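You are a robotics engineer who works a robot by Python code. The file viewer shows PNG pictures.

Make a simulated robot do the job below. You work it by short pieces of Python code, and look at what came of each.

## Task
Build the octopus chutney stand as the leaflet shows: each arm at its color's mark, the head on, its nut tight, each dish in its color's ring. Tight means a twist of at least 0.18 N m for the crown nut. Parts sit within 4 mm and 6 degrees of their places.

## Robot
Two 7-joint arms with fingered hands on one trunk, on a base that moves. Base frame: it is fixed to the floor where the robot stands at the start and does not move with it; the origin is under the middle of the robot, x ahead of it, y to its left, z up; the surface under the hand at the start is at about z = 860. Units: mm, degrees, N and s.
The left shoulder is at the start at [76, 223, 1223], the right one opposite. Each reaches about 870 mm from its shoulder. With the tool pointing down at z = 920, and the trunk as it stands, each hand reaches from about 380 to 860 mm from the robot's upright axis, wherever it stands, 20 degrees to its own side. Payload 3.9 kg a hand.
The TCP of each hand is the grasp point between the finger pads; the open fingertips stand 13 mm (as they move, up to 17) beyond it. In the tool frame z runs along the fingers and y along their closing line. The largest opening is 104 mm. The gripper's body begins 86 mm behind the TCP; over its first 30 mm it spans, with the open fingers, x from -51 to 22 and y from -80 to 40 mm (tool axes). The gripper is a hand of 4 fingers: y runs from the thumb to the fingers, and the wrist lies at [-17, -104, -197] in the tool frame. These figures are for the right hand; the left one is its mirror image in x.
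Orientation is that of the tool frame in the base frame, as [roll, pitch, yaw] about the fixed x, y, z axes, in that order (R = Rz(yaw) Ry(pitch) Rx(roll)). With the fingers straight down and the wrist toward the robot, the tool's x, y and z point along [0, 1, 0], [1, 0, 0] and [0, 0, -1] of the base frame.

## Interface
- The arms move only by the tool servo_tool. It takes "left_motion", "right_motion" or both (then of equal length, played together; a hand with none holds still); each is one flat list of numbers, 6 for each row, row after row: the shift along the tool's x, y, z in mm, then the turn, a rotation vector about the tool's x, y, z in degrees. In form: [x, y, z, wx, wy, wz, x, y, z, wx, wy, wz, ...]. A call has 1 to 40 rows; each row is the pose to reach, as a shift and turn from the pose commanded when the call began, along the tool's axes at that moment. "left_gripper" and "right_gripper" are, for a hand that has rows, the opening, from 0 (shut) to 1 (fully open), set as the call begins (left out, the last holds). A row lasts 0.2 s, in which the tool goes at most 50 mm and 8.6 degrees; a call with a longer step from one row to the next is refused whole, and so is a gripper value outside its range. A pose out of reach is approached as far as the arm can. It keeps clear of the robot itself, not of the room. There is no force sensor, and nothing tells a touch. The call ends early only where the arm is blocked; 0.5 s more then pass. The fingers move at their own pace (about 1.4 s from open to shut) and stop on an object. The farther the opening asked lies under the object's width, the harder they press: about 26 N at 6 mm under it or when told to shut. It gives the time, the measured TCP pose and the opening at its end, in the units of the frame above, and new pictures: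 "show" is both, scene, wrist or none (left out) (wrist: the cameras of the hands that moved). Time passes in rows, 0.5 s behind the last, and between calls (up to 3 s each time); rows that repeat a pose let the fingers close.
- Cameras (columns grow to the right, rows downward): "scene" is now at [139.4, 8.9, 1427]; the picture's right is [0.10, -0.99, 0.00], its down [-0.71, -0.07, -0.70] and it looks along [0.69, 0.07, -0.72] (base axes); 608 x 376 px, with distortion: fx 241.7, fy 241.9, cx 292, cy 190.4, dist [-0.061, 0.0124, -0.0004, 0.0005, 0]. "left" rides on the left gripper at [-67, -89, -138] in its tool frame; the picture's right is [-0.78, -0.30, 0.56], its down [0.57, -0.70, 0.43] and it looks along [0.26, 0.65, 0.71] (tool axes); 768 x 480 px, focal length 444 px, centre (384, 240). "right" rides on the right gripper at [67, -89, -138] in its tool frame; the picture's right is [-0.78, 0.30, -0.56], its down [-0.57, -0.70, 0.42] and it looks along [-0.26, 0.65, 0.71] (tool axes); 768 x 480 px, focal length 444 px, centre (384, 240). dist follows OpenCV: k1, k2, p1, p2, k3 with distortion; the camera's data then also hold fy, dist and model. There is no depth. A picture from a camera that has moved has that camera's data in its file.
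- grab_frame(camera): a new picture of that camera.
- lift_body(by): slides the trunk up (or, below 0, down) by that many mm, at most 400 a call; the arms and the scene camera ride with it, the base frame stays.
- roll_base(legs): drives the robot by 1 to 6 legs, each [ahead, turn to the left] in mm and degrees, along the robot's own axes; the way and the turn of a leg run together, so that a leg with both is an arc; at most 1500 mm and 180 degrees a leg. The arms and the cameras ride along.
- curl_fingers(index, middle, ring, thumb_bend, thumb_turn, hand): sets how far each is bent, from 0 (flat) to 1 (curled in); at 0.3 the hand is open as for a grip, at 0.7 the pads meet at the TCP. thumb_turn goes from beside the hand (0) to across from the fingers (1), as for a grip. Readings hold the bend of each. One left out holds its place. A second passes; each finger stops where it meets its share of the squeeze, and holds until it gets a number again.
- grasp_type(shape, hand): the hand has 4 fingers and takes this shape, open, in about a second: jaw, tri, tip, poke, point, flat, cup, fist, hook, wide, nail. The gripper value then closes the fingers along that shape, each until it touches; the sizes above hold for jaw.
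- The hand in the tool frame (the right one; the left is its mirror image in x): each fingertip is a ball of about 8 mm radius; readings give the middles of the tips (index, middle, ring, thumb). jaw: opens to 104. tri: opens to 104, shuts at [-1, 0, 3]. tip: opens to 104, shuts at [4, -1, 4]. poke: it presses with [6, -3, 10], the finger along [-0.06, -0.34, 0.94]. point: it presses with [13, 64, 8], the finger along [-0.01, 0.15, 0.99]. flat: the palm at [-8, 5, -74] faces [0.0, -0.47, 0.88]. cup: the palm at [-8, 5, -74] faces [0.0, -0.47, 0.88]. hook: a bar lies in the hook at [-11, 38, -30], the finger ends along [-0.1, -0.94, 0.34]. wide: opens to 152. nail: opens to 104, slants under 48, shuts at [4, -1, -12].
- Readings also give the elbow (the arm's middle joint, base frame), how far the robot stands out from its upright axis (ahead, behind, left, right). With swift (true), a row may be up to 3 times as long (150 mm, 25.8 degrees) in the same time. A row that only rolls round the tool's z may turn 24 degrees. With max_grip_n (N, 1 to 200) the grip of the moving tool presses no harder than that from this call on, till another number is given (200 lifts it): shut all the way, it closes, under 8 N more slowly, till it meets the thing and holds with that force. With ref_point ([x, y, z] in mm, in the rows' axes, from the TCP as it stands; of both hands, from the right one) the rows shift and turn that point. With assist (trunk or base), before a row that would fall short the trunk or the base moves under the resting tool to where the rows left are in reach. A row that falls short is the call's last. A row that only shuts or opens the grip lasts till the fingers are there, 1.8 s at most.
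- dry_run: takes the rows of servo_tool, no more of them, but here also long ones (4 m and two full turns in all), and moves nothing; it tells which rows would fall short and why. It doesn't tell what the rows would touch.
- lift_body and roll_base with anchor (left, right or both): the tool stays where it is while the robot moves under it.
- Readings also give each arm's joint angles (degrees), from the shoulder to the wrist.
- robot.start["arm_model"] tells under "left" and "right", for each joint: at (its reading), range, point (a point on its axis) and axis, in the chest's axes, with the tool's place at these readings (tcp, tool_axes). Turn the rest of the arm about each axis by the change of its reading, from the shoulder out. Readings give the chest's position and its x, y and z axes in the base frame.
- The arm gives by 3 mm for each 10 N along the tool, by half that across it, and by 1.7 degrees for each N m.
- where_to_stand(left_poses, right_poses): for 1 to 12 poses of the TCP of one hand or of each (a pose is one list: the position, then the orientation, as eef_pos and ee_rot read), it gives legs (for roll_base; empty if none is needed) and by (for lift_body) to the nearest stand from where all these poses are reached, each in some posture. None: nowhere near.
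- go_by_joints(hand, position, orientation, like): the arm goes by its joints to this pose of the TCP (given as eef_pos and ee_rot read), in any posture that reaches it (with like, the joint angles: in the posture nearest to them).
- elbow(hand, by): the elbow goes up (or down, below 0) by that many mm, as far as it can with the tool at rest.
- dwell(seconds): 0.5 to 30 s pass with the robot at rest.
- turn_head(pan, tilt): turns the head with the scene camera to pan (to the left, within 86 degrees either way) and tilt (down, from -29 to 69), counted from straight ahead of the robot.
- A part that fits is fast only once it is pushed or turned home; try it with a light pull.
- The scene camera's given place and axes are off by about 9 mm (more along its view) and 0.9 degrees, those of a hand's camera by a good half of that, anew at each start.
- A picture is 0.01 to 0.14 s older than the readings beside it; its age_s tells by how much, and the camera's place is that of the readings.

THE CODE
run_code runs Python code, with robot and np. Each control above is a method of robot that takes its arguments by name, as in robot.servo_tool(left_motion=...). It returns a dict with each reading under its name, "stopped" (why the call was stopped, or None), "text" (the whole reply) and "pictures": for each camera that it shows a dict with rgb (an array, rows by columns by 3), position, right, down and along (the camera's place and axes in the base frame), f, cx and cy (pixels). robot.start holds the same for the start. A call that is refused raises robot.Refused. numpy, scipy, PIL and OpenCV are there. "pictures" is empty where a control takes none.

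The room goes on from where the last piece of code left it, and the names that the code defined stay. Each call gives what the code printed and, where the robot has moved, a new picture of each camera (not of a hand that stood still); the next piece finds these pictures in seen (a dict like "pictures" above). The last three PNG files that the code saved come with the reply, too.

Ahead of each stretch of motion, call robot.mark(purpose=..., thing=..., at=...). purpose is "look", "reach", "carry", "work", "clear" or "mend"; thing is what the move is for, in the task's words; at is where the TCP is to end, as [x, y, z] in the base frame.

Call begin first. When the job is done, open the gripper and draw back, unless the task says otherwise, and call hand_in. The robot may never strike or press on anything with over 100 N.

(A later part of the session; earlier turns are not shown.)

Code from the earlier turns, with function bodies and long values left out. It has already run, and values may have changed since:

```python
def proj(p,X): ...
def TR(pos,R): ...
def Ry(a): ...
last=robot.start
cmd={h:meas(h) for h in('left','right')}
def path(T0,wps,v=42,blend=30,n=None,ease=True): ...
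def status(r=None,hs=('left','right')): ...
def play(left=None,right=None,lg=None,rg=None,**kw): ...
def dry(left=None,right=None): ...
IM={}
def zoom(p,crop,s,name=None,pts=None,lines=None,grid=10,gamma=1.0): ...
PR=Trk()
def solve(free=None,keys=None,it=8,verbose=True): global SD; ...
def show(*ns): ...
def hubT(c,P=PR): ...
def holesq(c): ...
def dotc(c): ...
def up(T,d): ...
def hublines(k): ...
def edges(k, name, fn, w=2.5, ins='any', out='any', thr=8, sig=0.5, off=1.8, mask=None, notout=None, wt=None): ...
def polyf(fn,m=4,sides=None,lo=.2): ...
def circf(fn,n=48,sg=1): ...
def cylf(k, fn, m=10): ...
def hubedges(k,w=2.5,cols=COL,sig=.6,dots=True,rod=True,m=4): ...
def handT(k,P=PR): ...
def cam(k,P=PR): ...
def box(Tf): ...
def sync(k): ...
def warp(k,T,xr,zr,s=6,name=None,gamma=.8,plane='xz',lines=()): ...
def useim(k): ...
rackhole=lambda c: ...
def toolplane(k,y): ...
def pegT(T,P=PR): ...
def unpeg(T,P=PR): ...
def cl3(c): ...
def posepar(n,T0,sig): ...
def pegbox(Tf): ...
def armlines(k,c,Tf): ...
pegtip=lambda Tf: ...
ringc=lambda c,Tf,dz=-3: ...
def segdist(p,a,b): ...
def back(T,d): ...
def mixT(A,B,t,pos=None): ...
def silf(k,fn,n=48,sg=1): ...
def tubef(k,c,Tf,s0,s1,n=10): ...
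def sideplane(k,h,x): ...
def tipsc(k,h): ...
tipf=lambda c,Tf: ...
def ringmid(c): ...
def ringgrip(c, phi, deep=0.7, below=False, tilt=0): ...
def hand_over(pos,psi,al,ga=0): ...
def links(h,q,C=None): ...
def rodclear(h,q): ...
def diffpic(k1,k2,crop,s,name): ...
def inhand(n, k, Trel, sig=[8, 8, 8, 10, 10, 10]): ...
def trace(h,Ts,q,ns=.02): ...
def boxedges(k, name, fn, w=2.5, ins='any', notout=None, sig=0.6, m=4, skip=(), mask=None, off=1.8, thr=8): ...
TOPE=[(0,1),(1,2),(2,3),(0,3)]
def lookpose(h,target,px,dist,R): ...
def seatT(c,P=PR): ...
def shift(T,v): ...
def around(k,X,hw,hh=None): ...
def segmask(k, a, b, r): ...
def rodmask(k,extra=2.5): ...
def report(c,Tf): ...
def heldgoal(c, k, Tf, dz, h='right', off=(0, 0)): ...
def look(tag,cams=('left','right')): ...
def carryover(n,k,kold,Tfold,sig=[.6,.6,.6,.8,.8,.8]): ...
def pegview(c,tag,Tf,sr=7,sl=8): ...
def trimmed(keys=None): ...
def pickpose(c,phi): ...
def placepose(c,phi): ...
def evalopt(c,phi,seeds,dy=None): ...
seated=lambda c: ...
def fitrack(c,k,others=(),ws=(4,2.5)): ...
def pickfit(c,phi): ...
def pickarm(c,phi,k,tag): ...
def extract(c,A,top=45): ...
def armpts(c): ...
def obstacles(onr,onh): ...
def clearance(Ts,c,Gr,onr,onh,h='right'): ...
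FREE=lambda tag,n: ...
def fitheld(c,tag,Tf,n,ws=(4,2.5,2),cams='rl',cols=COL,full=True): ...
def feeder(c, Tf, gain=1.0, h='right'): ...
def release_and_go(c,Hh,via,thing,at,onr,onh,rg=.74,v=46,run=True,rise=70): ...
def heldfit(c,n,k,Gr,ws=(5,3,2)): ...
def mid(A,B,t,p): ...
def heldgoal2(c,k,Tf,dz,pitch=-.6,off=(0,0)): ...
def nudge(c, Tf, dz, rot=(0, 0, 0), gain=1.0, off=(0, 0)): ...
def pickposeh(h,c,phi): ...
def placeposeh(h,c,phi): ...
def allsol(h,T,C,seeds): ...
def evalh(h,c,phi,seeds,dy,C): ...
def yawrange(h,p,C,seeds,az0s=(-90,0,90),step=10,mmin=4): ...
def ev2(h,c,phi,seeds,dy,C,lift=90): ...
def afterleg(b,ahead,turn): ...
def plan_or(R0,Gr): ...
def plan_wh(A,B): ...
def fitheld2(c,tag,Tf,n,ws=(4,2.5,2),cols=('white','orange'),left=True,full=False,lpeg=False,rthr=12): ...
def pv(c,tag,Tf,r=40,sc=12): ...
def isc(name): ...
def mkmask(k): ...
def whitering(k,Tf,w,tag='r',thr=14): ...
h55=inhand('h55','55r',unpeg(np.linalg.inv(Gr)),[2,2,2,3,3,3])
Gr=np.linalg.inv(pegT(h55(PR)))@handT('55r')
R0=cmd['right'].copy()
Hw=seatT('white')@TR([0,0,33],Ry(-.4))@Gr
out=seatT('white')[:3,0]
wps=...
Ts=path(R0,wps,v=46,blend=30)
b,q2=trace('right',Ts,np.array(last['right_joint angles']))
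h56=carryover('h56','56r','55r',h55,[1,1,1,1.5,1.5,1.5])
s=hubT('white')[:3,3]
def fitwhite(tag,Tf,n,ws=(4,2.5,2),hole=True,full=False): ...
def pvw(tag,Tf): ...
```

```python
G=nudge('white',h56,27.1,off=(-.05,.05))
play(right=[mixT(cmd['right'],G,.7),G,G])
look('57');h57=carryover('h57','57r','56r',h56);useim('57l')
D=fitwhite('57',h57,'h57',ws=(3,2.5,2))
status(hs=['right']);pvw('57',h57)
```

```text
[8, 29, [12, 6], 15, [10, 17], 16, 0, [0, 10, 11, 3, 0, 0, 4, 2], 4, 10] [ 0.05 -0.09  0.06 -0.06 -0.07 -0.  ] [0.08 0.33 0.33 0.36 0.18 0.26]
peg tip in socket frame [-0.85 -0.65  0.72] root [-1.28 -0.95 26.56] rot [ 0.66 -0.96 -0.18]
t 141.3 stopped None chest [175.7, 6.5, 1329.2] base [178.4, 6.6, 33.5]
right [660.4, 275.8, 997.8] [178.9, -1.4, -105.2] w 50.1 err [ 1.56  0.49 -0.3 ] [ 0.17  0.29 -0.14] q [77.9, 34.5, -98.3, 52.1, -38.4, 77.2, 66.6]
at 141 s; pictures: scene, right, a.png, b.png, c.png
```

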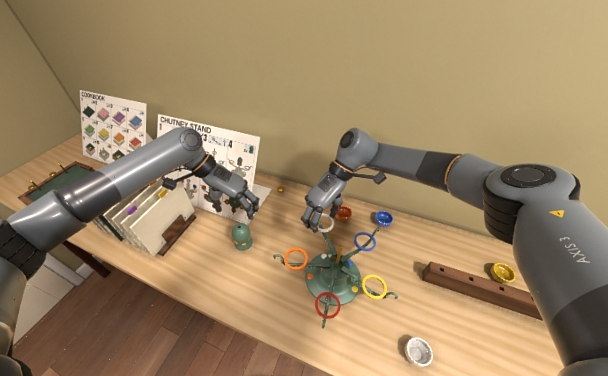

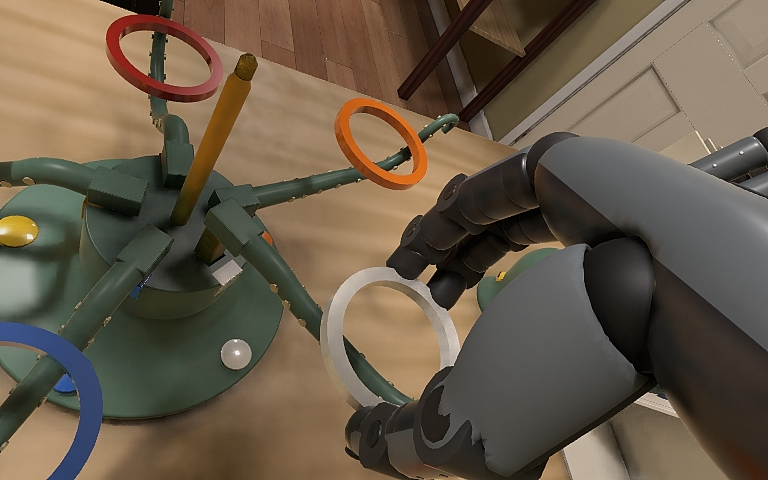

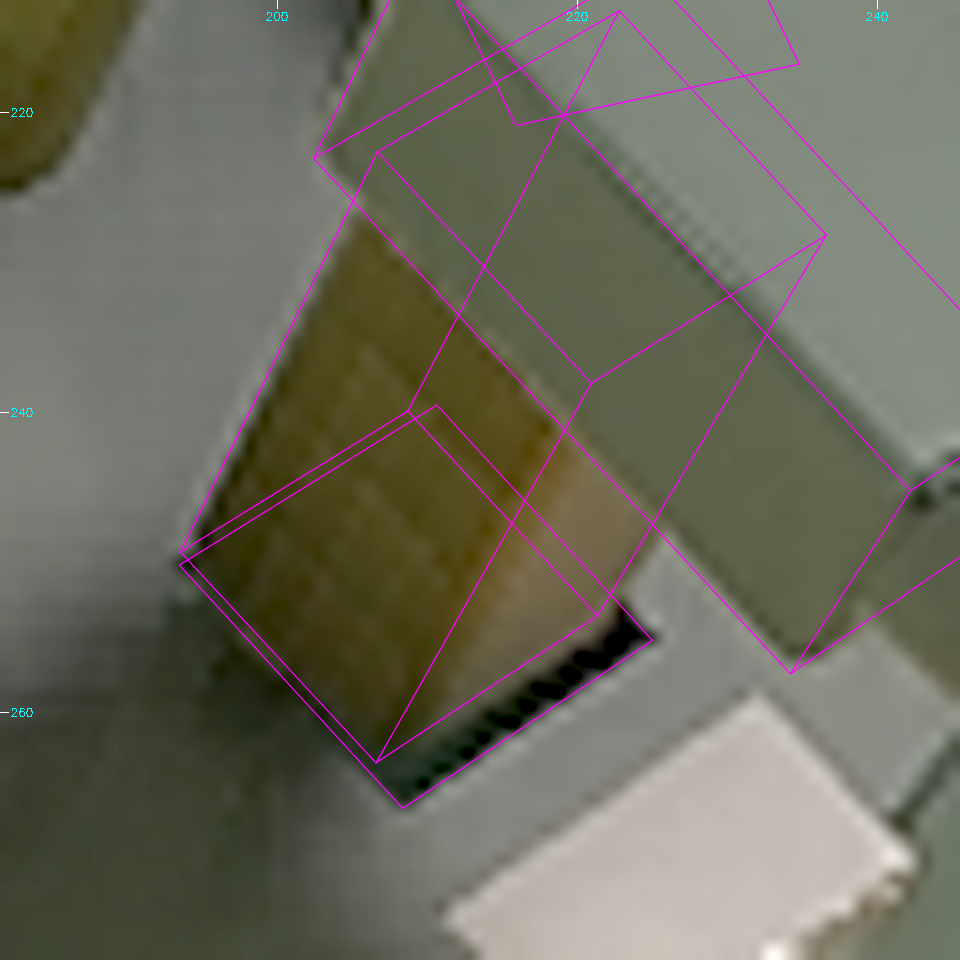

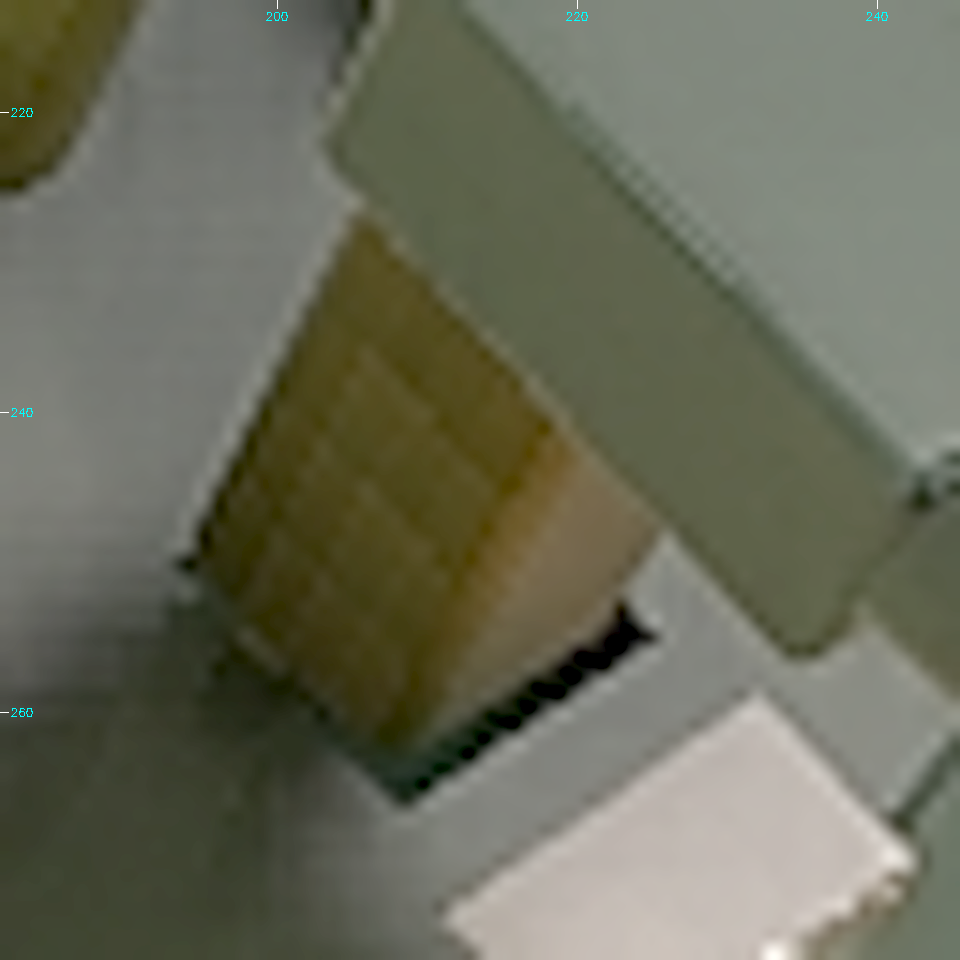

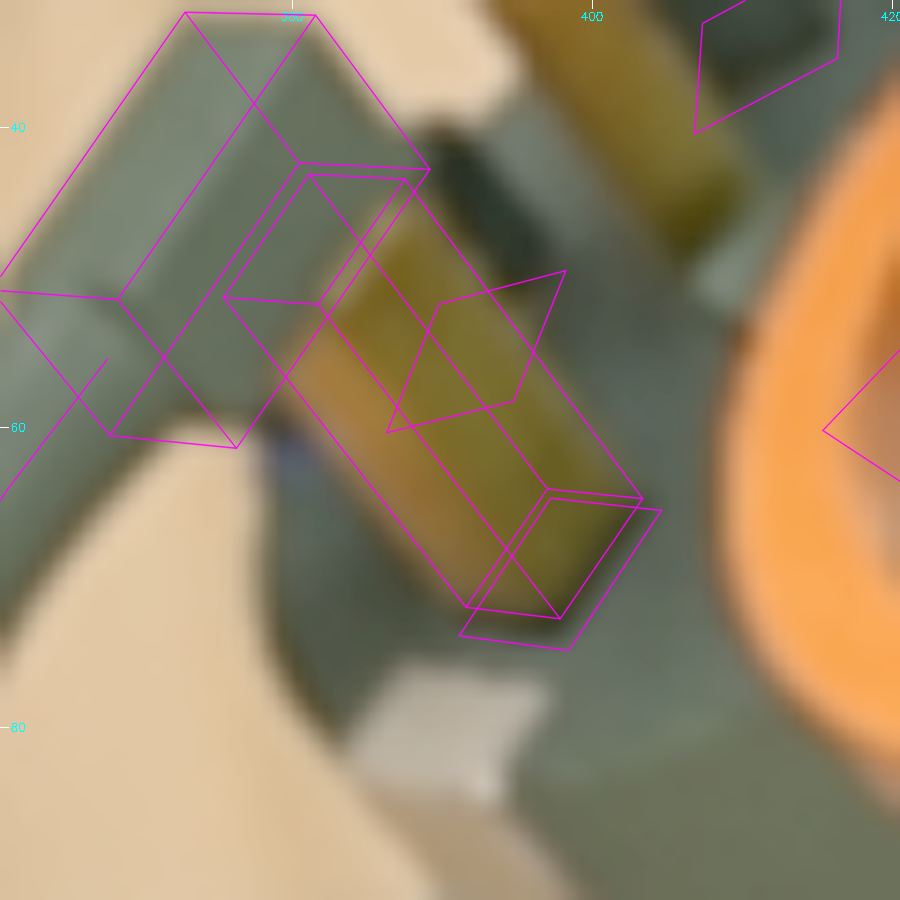

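```python
Rs=seatT('white')[:3,:3];T0=cmd['right'].copy()
G=shift(T0,Rs@[.7,.55,0])
play(right=[G,G,up(G,-1.2),up(G,-2.6)])
look('58');h58=carryover('h58','58r','57r',h57,[.8,.8,.8,1.2,1.2,1.2]);useim('58l')
D=fitwhite('58',h58,'h58',ws=(3,2.5,2),hole=False)
status(hs=['right']);pvw('58',h58)
```

```text
[35, [11, 4], 15, [9, 17], 16, 0, [12, 10, 3, 0, 0, 5, 0], 4, 14] [-0.31 -0.32  0.42 -0.38  0.72 -0.05] [0.08 0.4  0.38 0.41 0.2  0.3 ]
peg tip in socket frame [-0.55 -0.96 -0.93] root [-0.66 -1.09 24.93] rot [ 0.28 -0.24 -0.2 ]
t 142.4 stopped None chest [175.8, 6.4, 1329.2] base [178.4, 6.6, 33.5]
right [660.3, 277.0, 994.2] [178.9, -1.4, -105.2] w 50.1 err [ 1.55  0.8  -1.3 ] [ 0.17  0.29 -0.14] q [77.7, 33.9, -98.4, 51.2, -38.3, 77.2, 66.3]
at 142 s; pictures: scene, right, a.png, b.png, c.png
```

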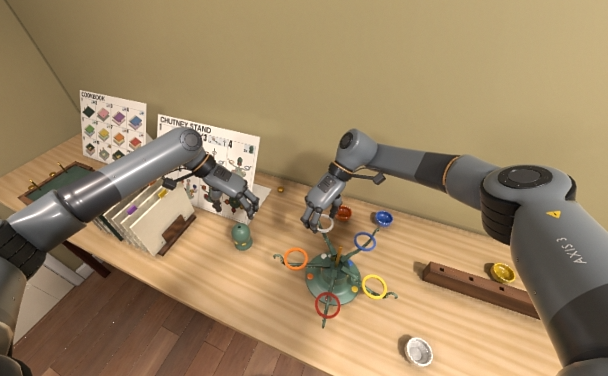

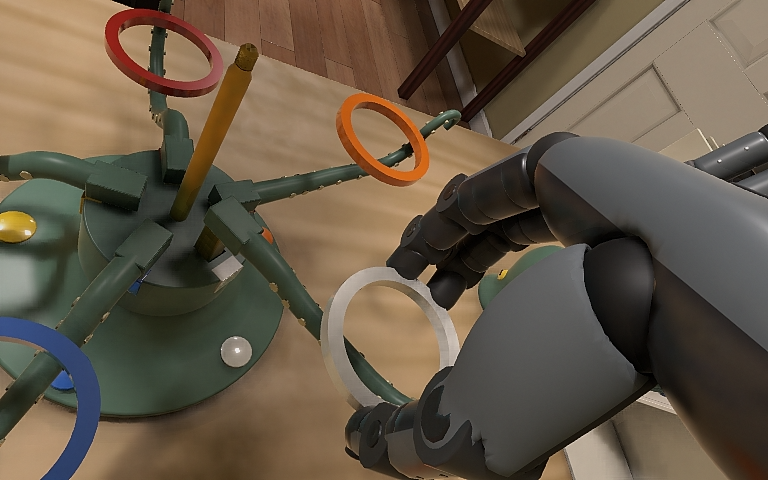

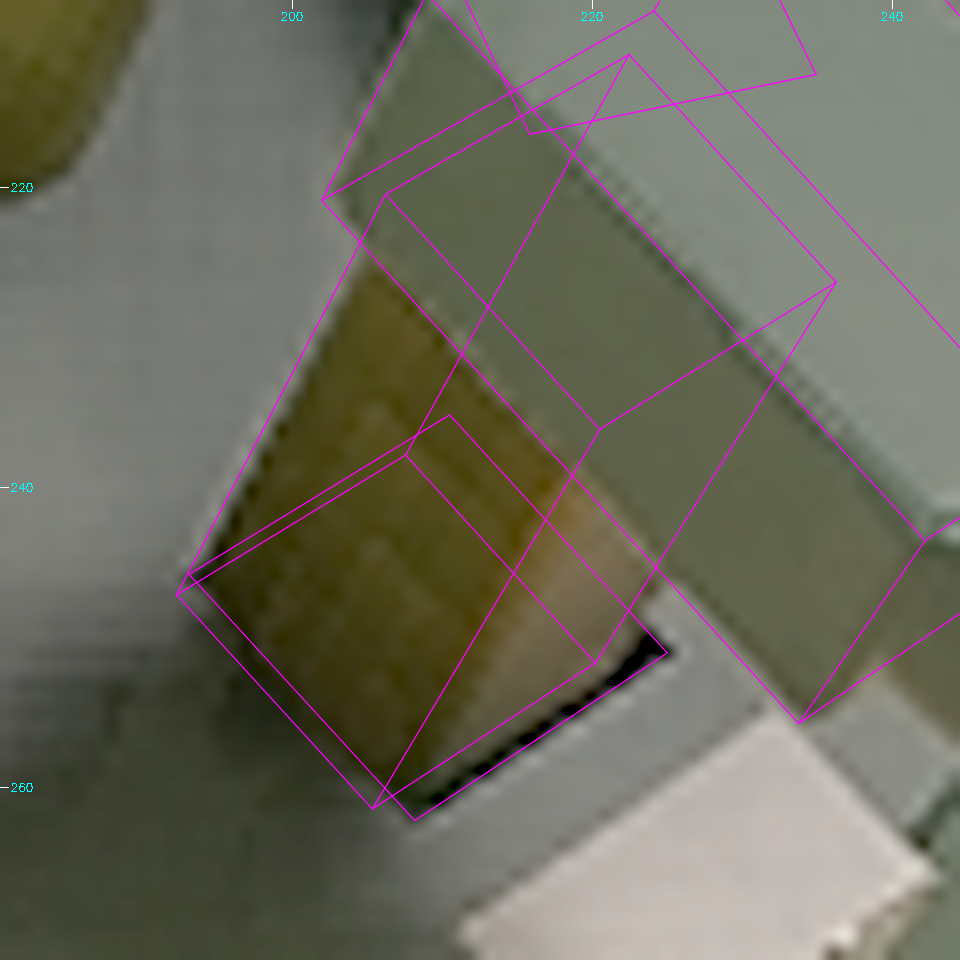

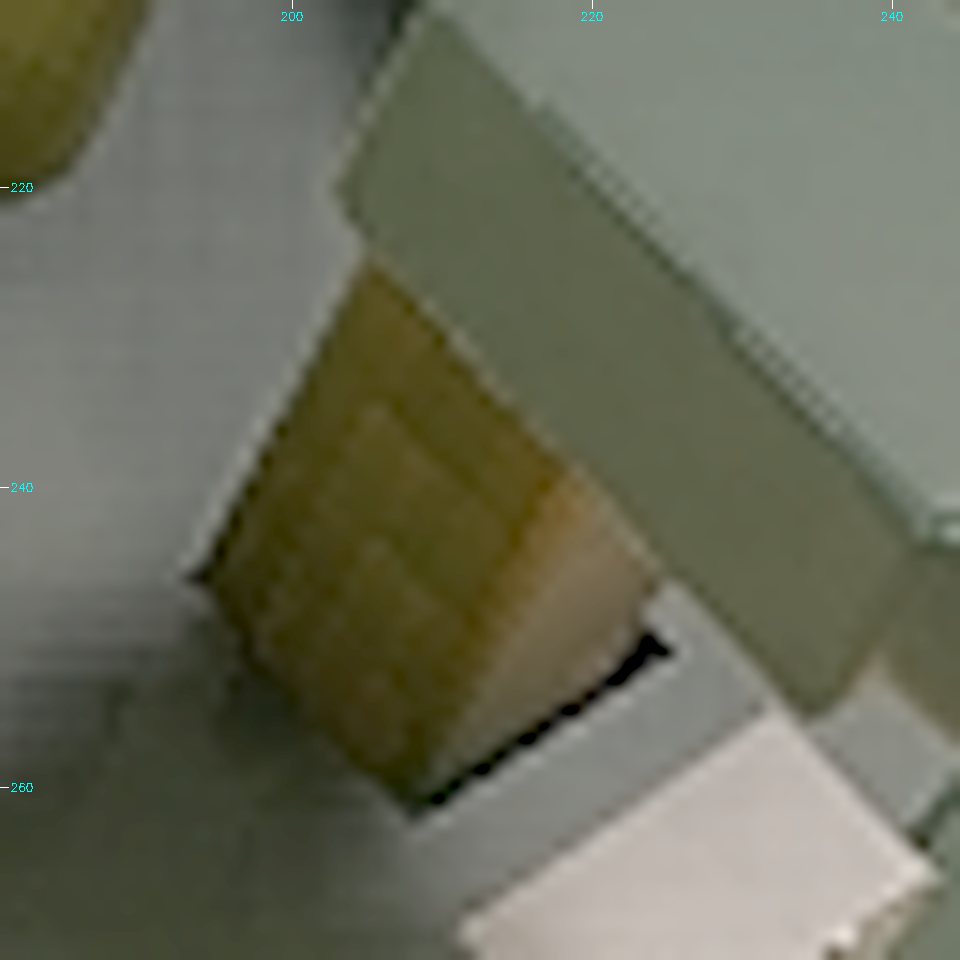

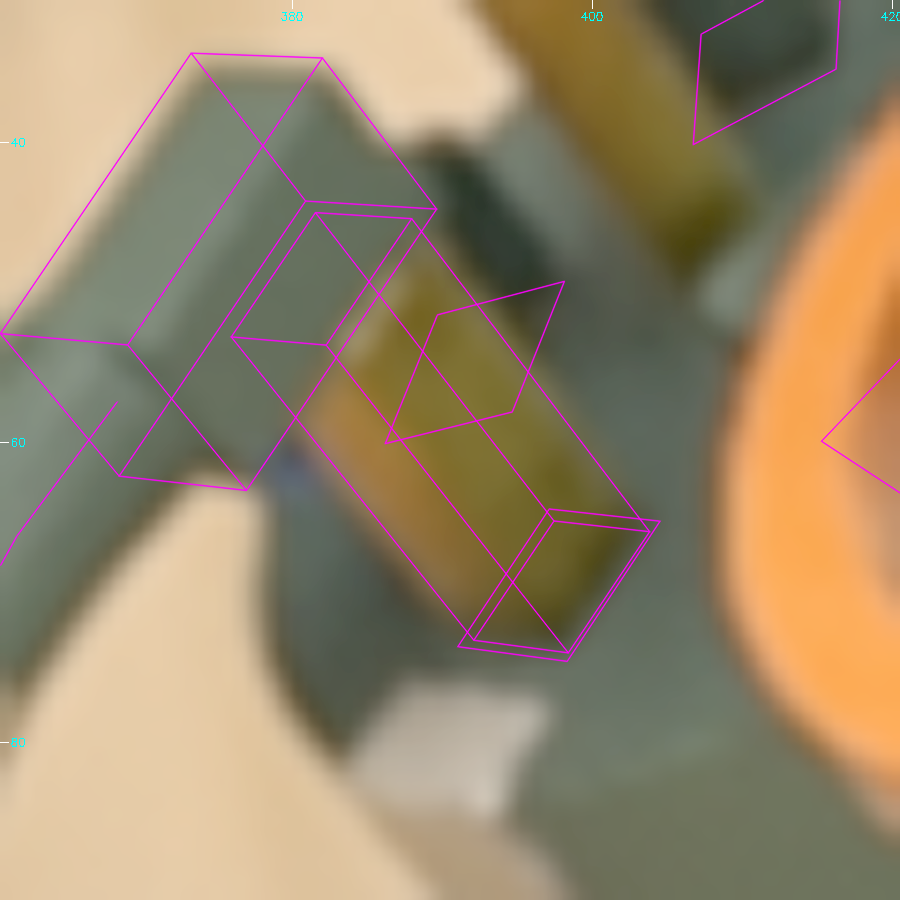

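```python
T0=cmd['right'].copy()
G=shift(T0,Rs@[.7,1.0,0])
play(right=[G,up(G,-1),up(G,-3.5),up(G,-7)])
look('59');h59=carryover('h59','59r','58r',h58,[.8,.8,.8,1.2,1.2,1.2]);useim('59l')
D=fitwhite('59',h59,'h59',ws=(4,2.5,2),hole=False)
status(hs=['right']);pvw('59',h59)
```

```text
[36, [11, 5], 15, [9, 16], 18, 0, [15, 9, 2, 0, 0, 6, 2], 3, 6] [ 0.2  -0.31  0.14 -0.27 -0.54 -0.28] [0.08 0.43 0.4  0.43 0.21 0.32]
peg tip in socket frame [-0.34 -0.05 -8.32] root [-0.66 -0.03 17.53] rot [-0.02 -0.71 -0.45]
t 143.5 stopped None chest [175.9, 6.4, 1329.2] base [178.4, 6.6, 33.5]
right [658.9, 278.2, 987.2] [178.9, -1.6, -105.3] w 50.1 err [ 0.62  0.87 -1.3 ] [-0.02  0.34 -0.24] q [77.1, 33.2, -98.5, 50.5, -38.4, 77.0, 65.9]
at 144 s; pictures: scene, right, a.png, b.png, c.png
```

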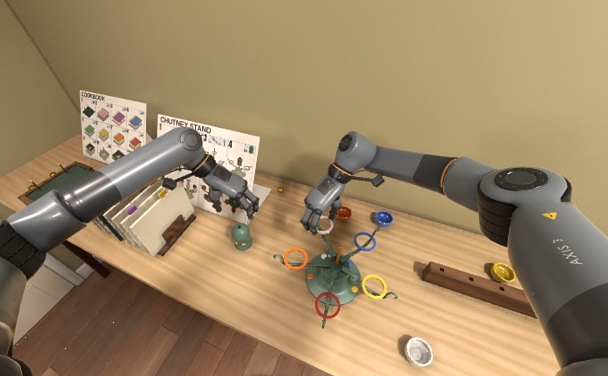

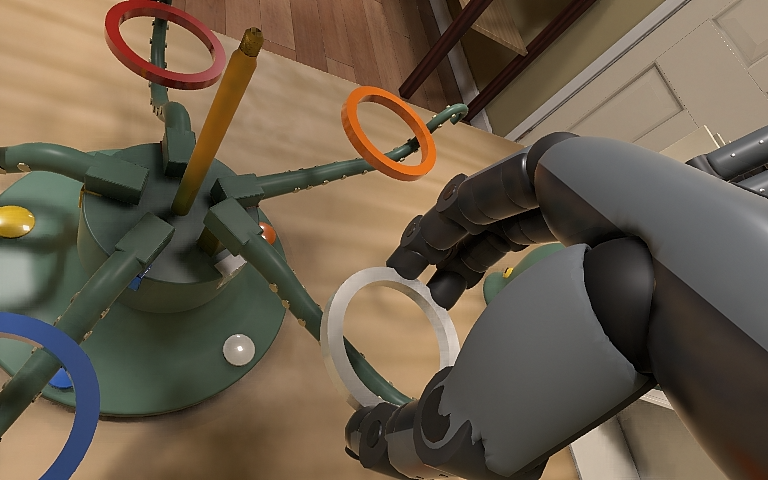

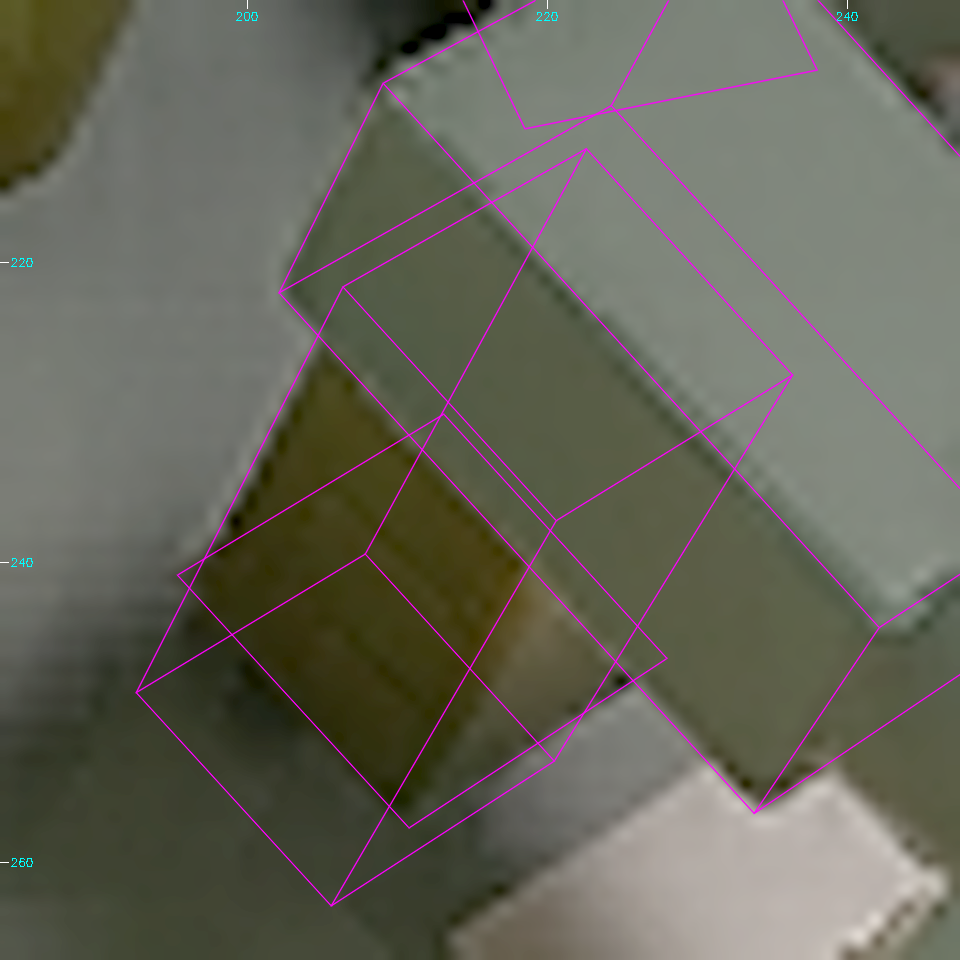

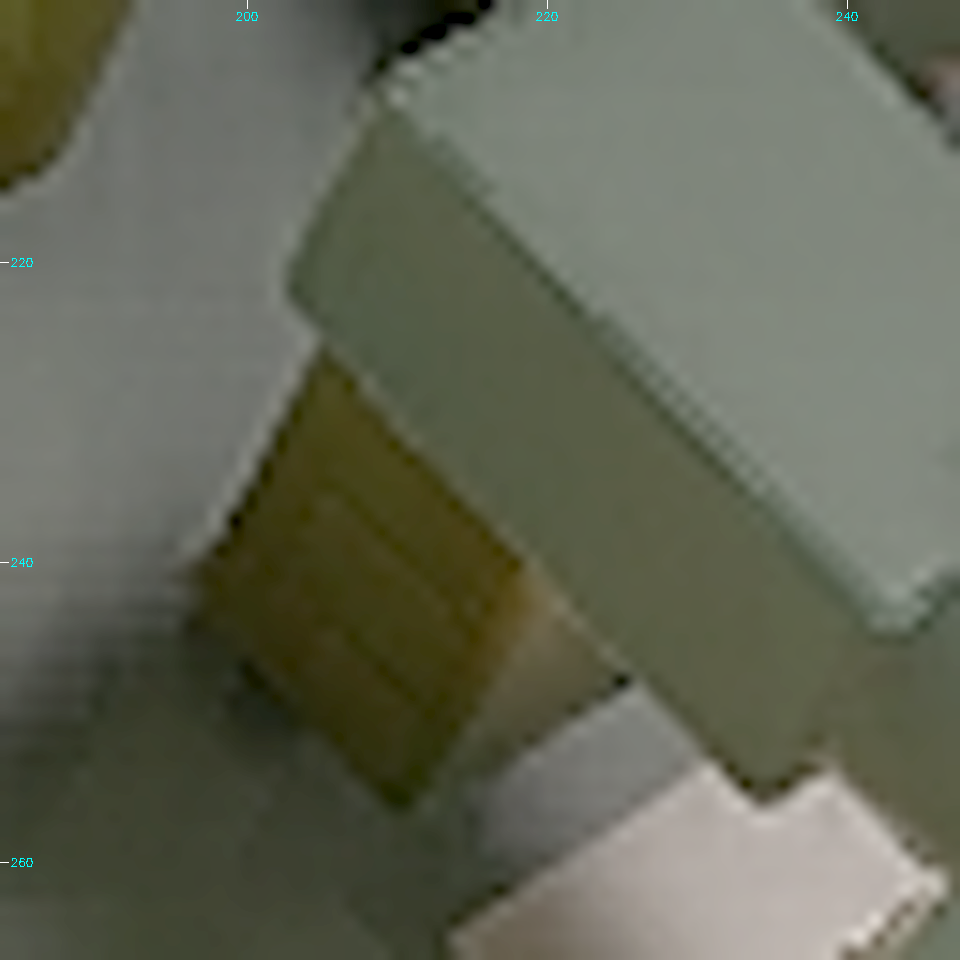

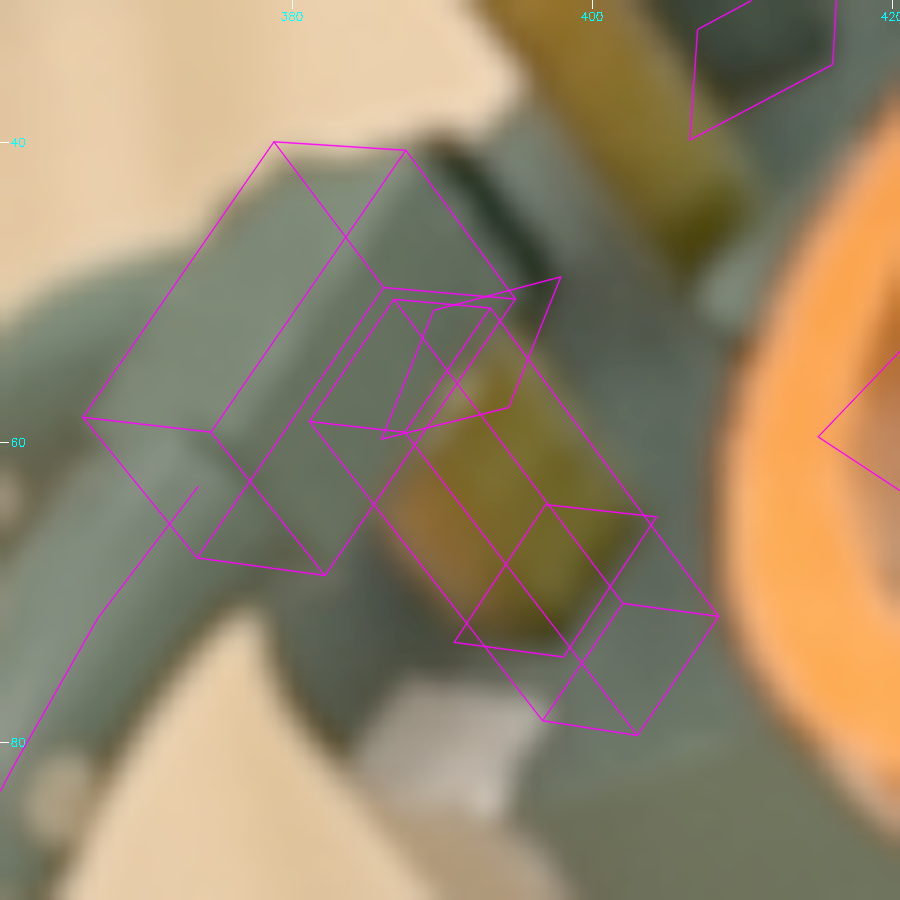

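```python
T0=cmd['right'].copy()
play(right=[shift(T0,Rs@[.2,.1,-3]),shift(T0,Rs@[.4,.2,-7.5]),shift(T0,Rs@[.5,.2,-12.5]),shift(T0,Rs@[.5,.2,-16.5]),shift(T0,Rs@[.5,.2,-18.8])])
look('60');h60=carryover('h60','60r','59r',h59,[.8,.8,.8,1.5,1.5,1.5]);useim('60l')
D=fitwhite('60',h60,'h60',ws=(4,2.5,2),hole=False)
status(hs=['right']);pvw('60',h60)
```

```text
[40, [11, 4], 16, [9, 8], 15, 0, [18, 9, 2, 0, 0, 5, 3], 2, 0] [-0.22 -0.03  0.24  0.05  1.13  0.51] [0.1  0.51 0.48 0.66 0.25 0.35]
peg tip in socket frame [ -0.33  -0.48 -24.8 ] root [-0.16 -0.52  1.06] rot [0.08 0.38 0.03]
t 145.0 stopped None chest [175.7, 6.7, 1329.2] base [178.4, 6.6, 33.5]
right [658.6, 278.4, 969.7] [178.9, -1.6, -105.3] w 50.0 err [ 0.22  0.55 -0.  ] [-0.02  0.34 -0.24] q [75.5, 31.3, -98.9, 47.7, -38.4, 76.6, 64.3]
at 145 s; pictures: scene, right, a.png, b.png, c.png
```

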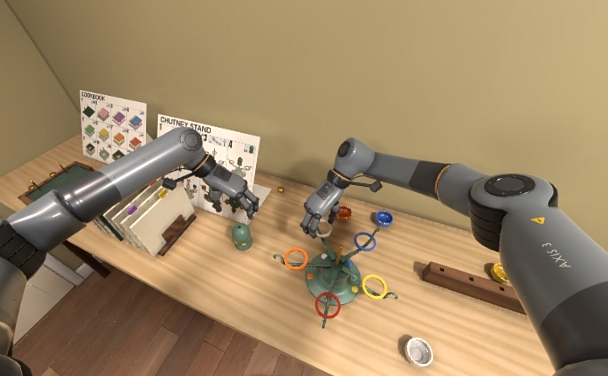

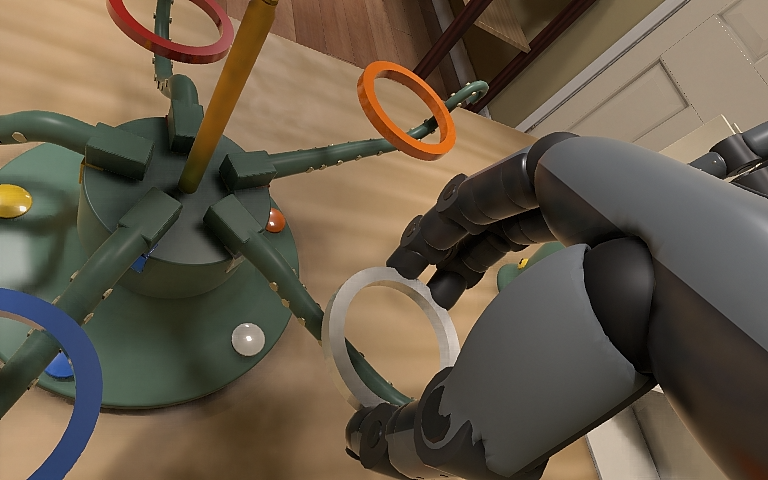

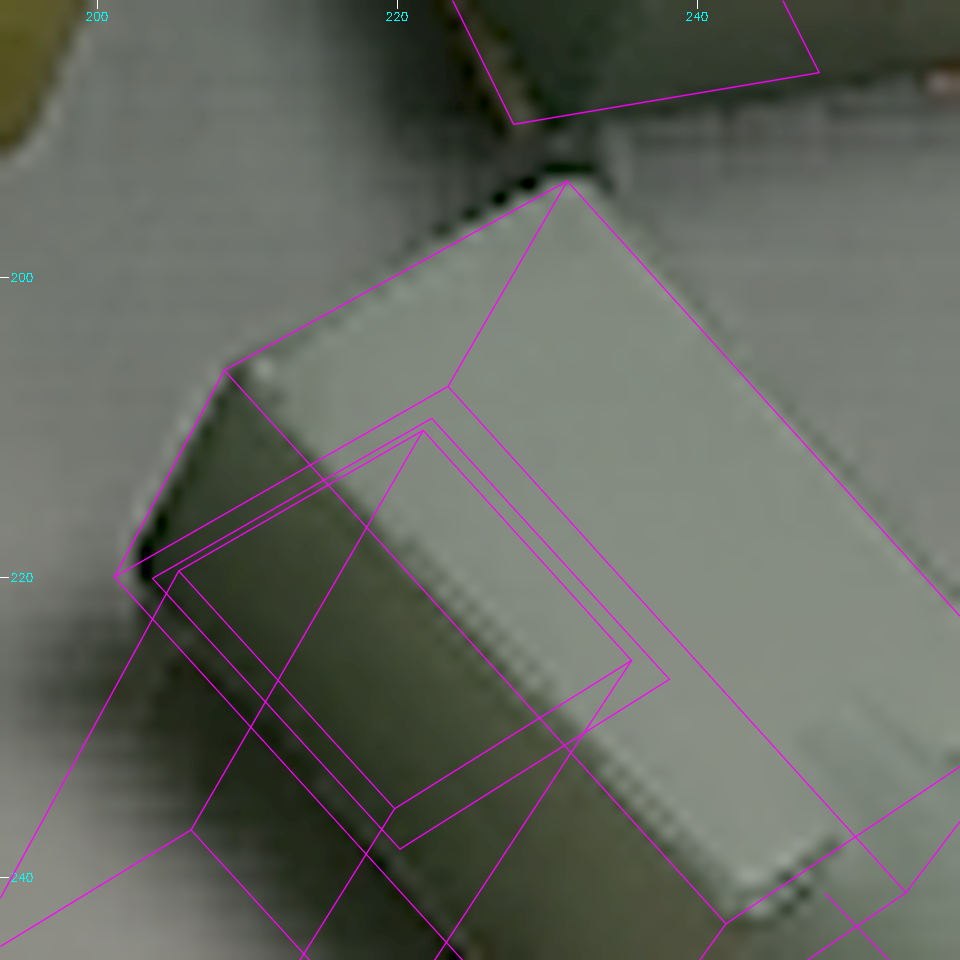

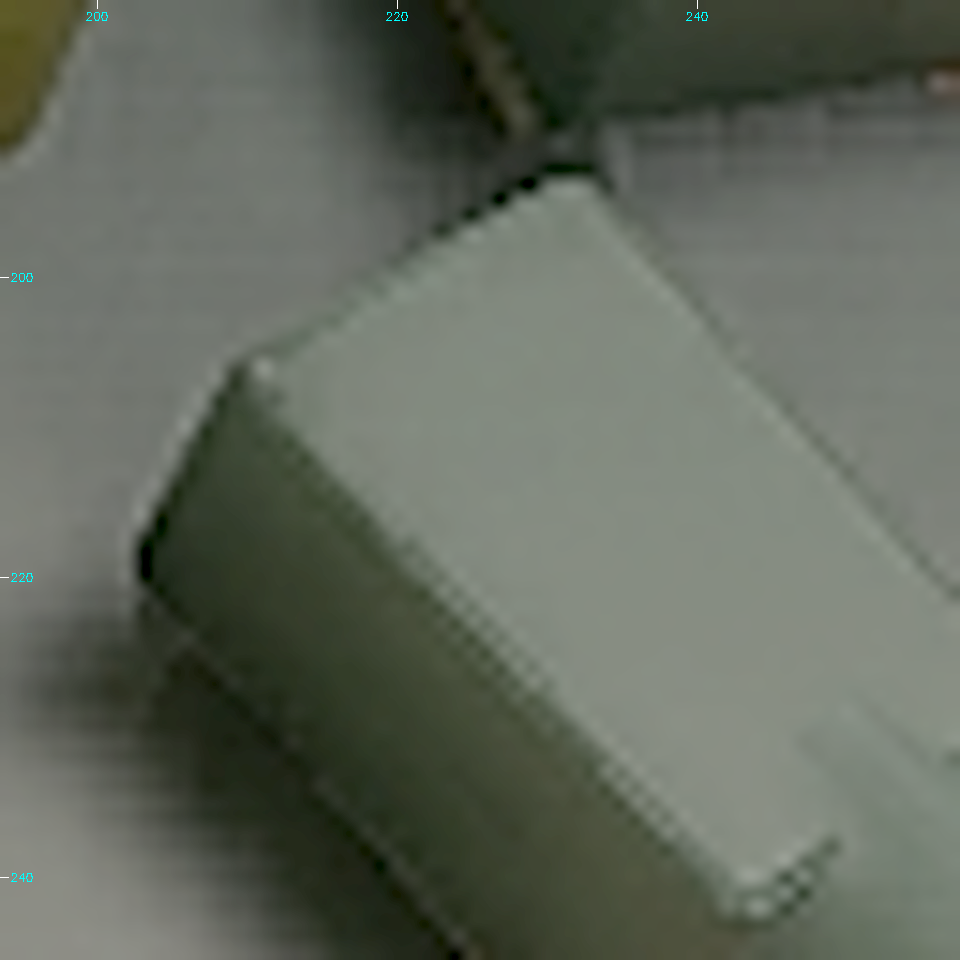

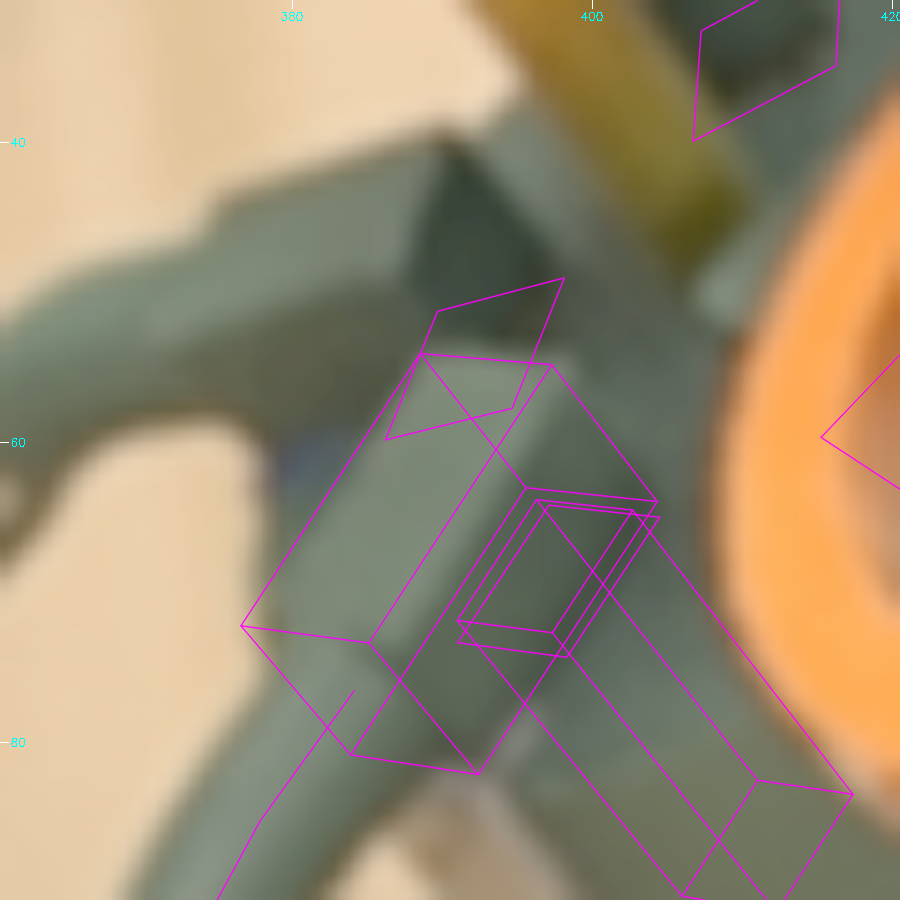

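```python
zoom(IM['60r'],(70,80,300,280),4.6,'a.png',grid=20,gamma=.55)
zoom(IM['60l'],(425,310,600,465),6,'b.png',grid=20,gamma=.7)
zoom(IM['46l'],(500,360,635,480),7.5,'c.png',grid=20,gamma=.7);
print({k:PR[k].round(1).tolist() for k in PR if k.startswith(('head','nut','d_','rod','hubg','dot','tab'))})
```

```text
{'hubg': [22.0, 5.2, 37.7], 'dot': [67.0, 872.0], 'rodh': [102.9], 'd_blue': [877.5, 159.5, 888.7], 'd_orange': [813.6, 279.9, 886.5], 'd_yellow': [912.6, -201.4, 885.5], 'd_white': [562.1, -72.8, 889.7], 'headtop': [521.5, 476.4, 945.6], 'dotr': [9.0], 'rodr': [3.8]}
at 145 s; pictures: a.png, b.png, c.png
```

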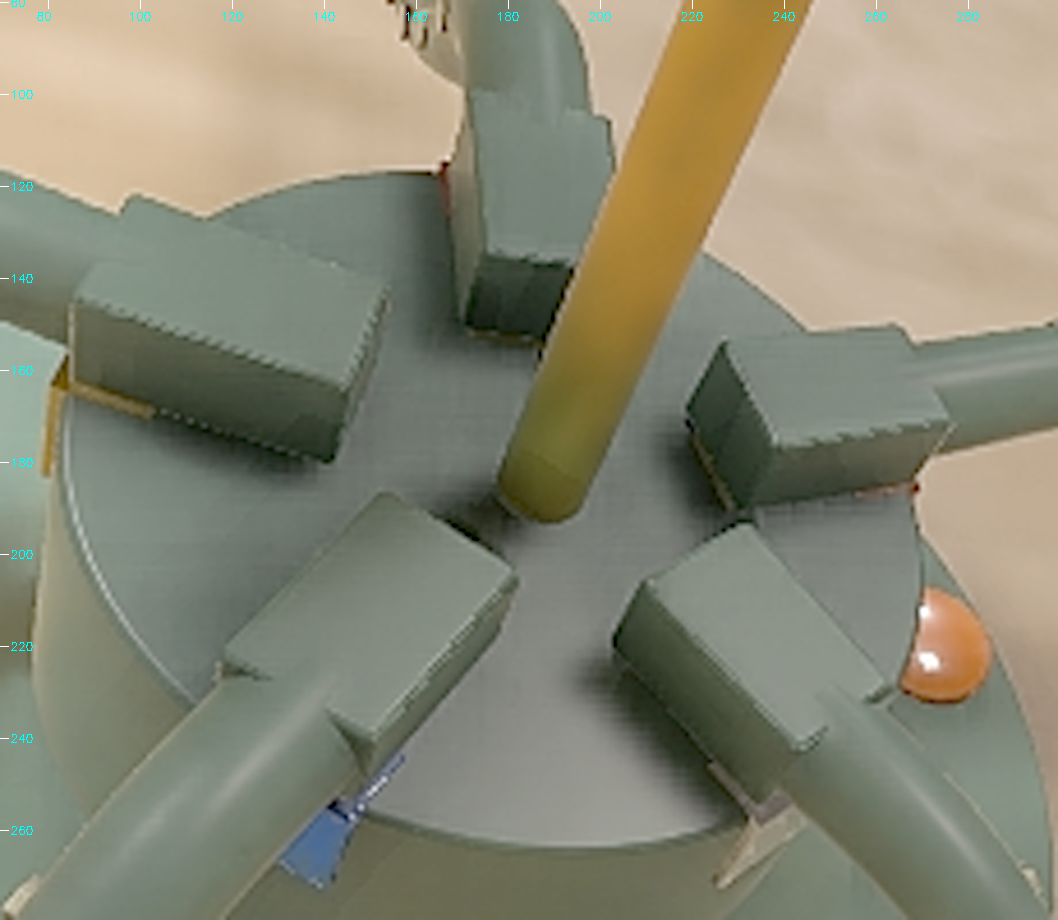

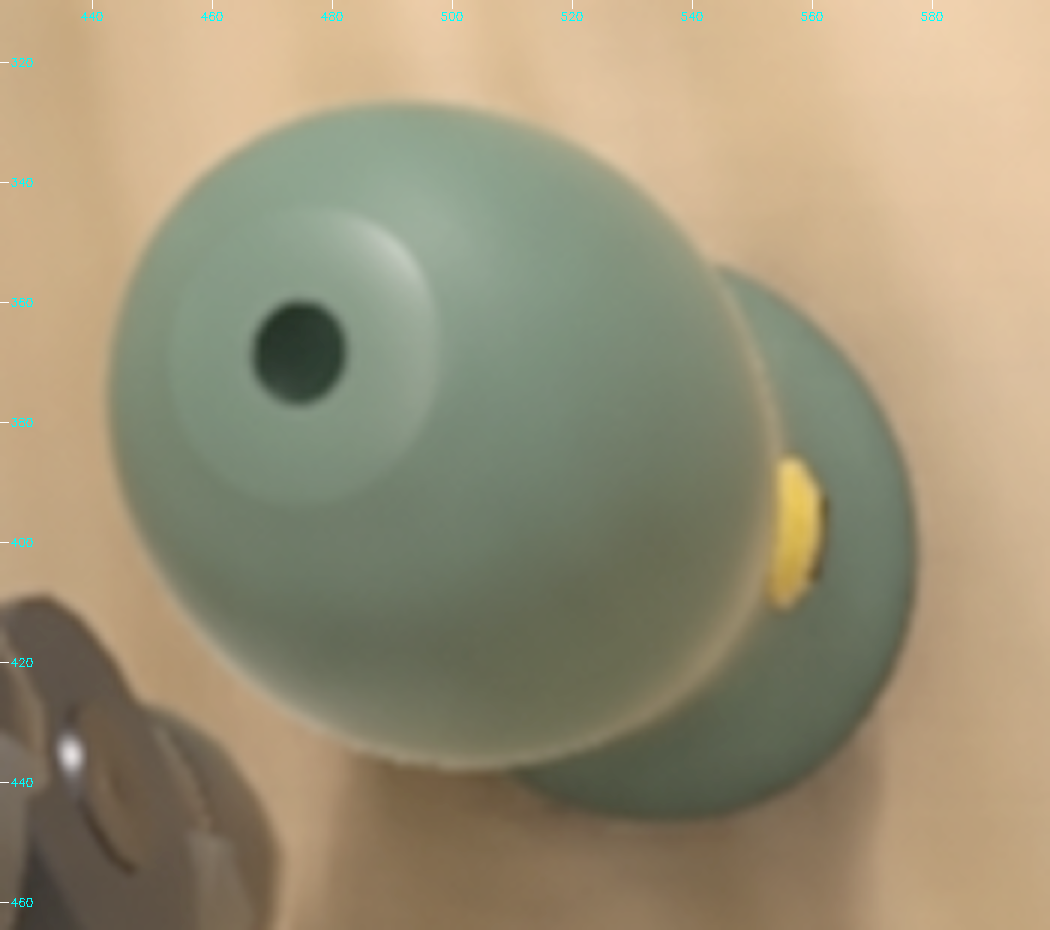

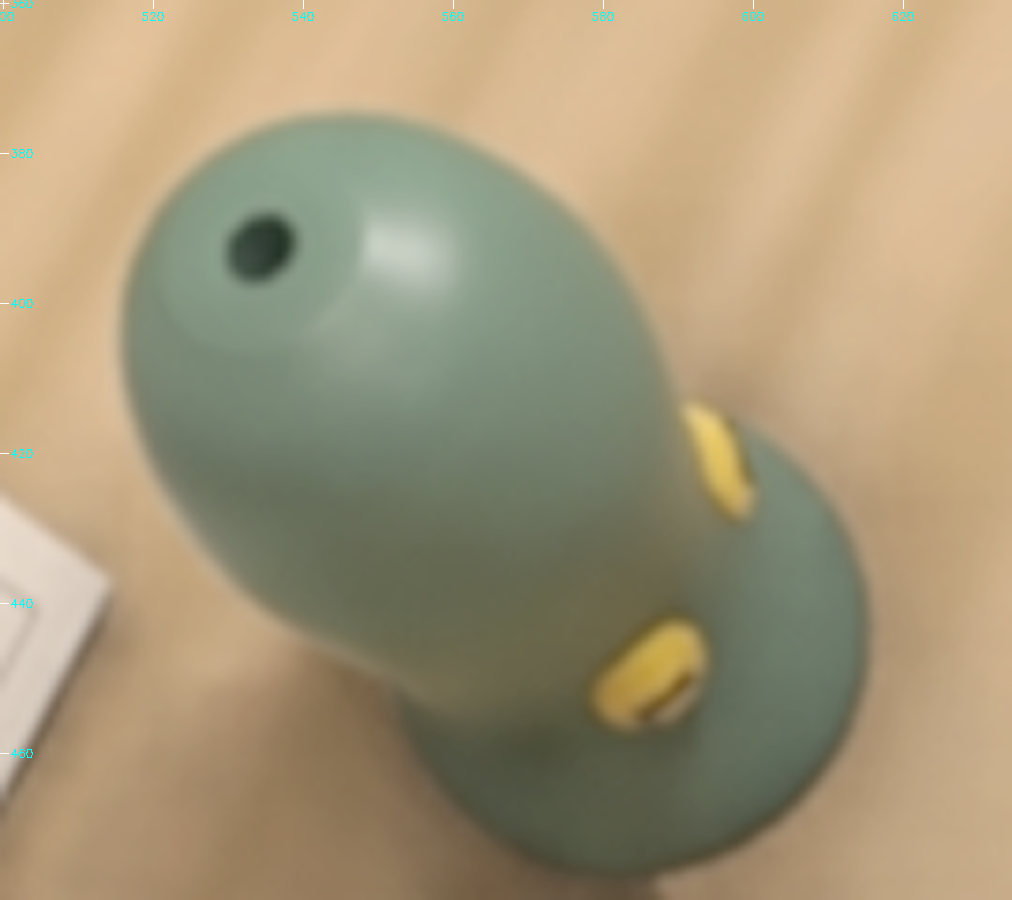

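```python
hc=np.array([521.5,476.4,905]);tiles=[]
for k,p in IM.items():
    if not isinstance(p,dict) or 'cam' not in p or k[-1] not in 'lrs':continue
    try:c=cam(k)
    except Exception as e:continue
    d=hc-c['position']
    if d@c['along']<50:continue
    q=proj(c,hc[None])[0];H,W=p['rgb'].shape[:2]
    if 10<q[0]<W-10 and 10<q[1]<H-10:
        px=p['rgb'][int(q[1]),int(q[0])]
        if isc('green')(px[None].astype(float))[0]:print(k,q.round(),round(np.linalg.norm(d)),'az',round(np.degrees(np.arctan2(-d[1],-d[0]))),'el',round(np.degrees(np.arcsin(-d[2]/np.linalg.norm(d)))))
```

```text
0s [140. 212.] 806 az -129 el 40
1s [138. 211.] 803 az -129 el 40
2s [139. 211.] 803 az -129 el 40
3s [133. 255.] 708 az -113 el 47
4s [134. 255.] 711 az -113 el 47
6s [133. 254.] 707 az -113 el 47
7r [393. 326.] 878 az -71 el 21
7s [134. 255.] 709 az -113 el 47
8r [393. 326.] 878 az -71 el 21
9r [393. 326.] 878 az -71 el 21
13r [471. 282.] 809 az -65 el 20
13s [134. 255.] 712 az -113 el 47
14r [494. 272.] 775 az -64 el 24
15s [134. 255.] 710 az -113 el 47
19s [134. 255.] 709 az -113 el 47
29s [134. 255.] 709 az -113 el 47
42s [134. 255.] 709 az -113 el 47
46l [558. 417.] 443 az 173 el 51
46s [241. 234.] 775 az -120 el 54
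47l [558. 417.] 442 az 173 el 51
48l [559. 418.] 442 az 173 el 51
49l [558. 417.] 443 az 173 el 51
50l [559. 417.] 442 az 173 el 51
51l [559. 417.] 442 az 173 el 51
52l [559. 417.] 443 az 173 el 51
53l [504. 383.] 277 az 155 el 67
56l [505. 383.] 277 az 155 el 67
57l [505. 383.] 277 az 155 el 67
58l [505. 383.] 277 az 155 el 67
59l [505. 383.] 277 az 155 el 67
60l [505. 382.] 277 az 155 el 67
at 145 s; pictures: none, as the robot has not moved
```

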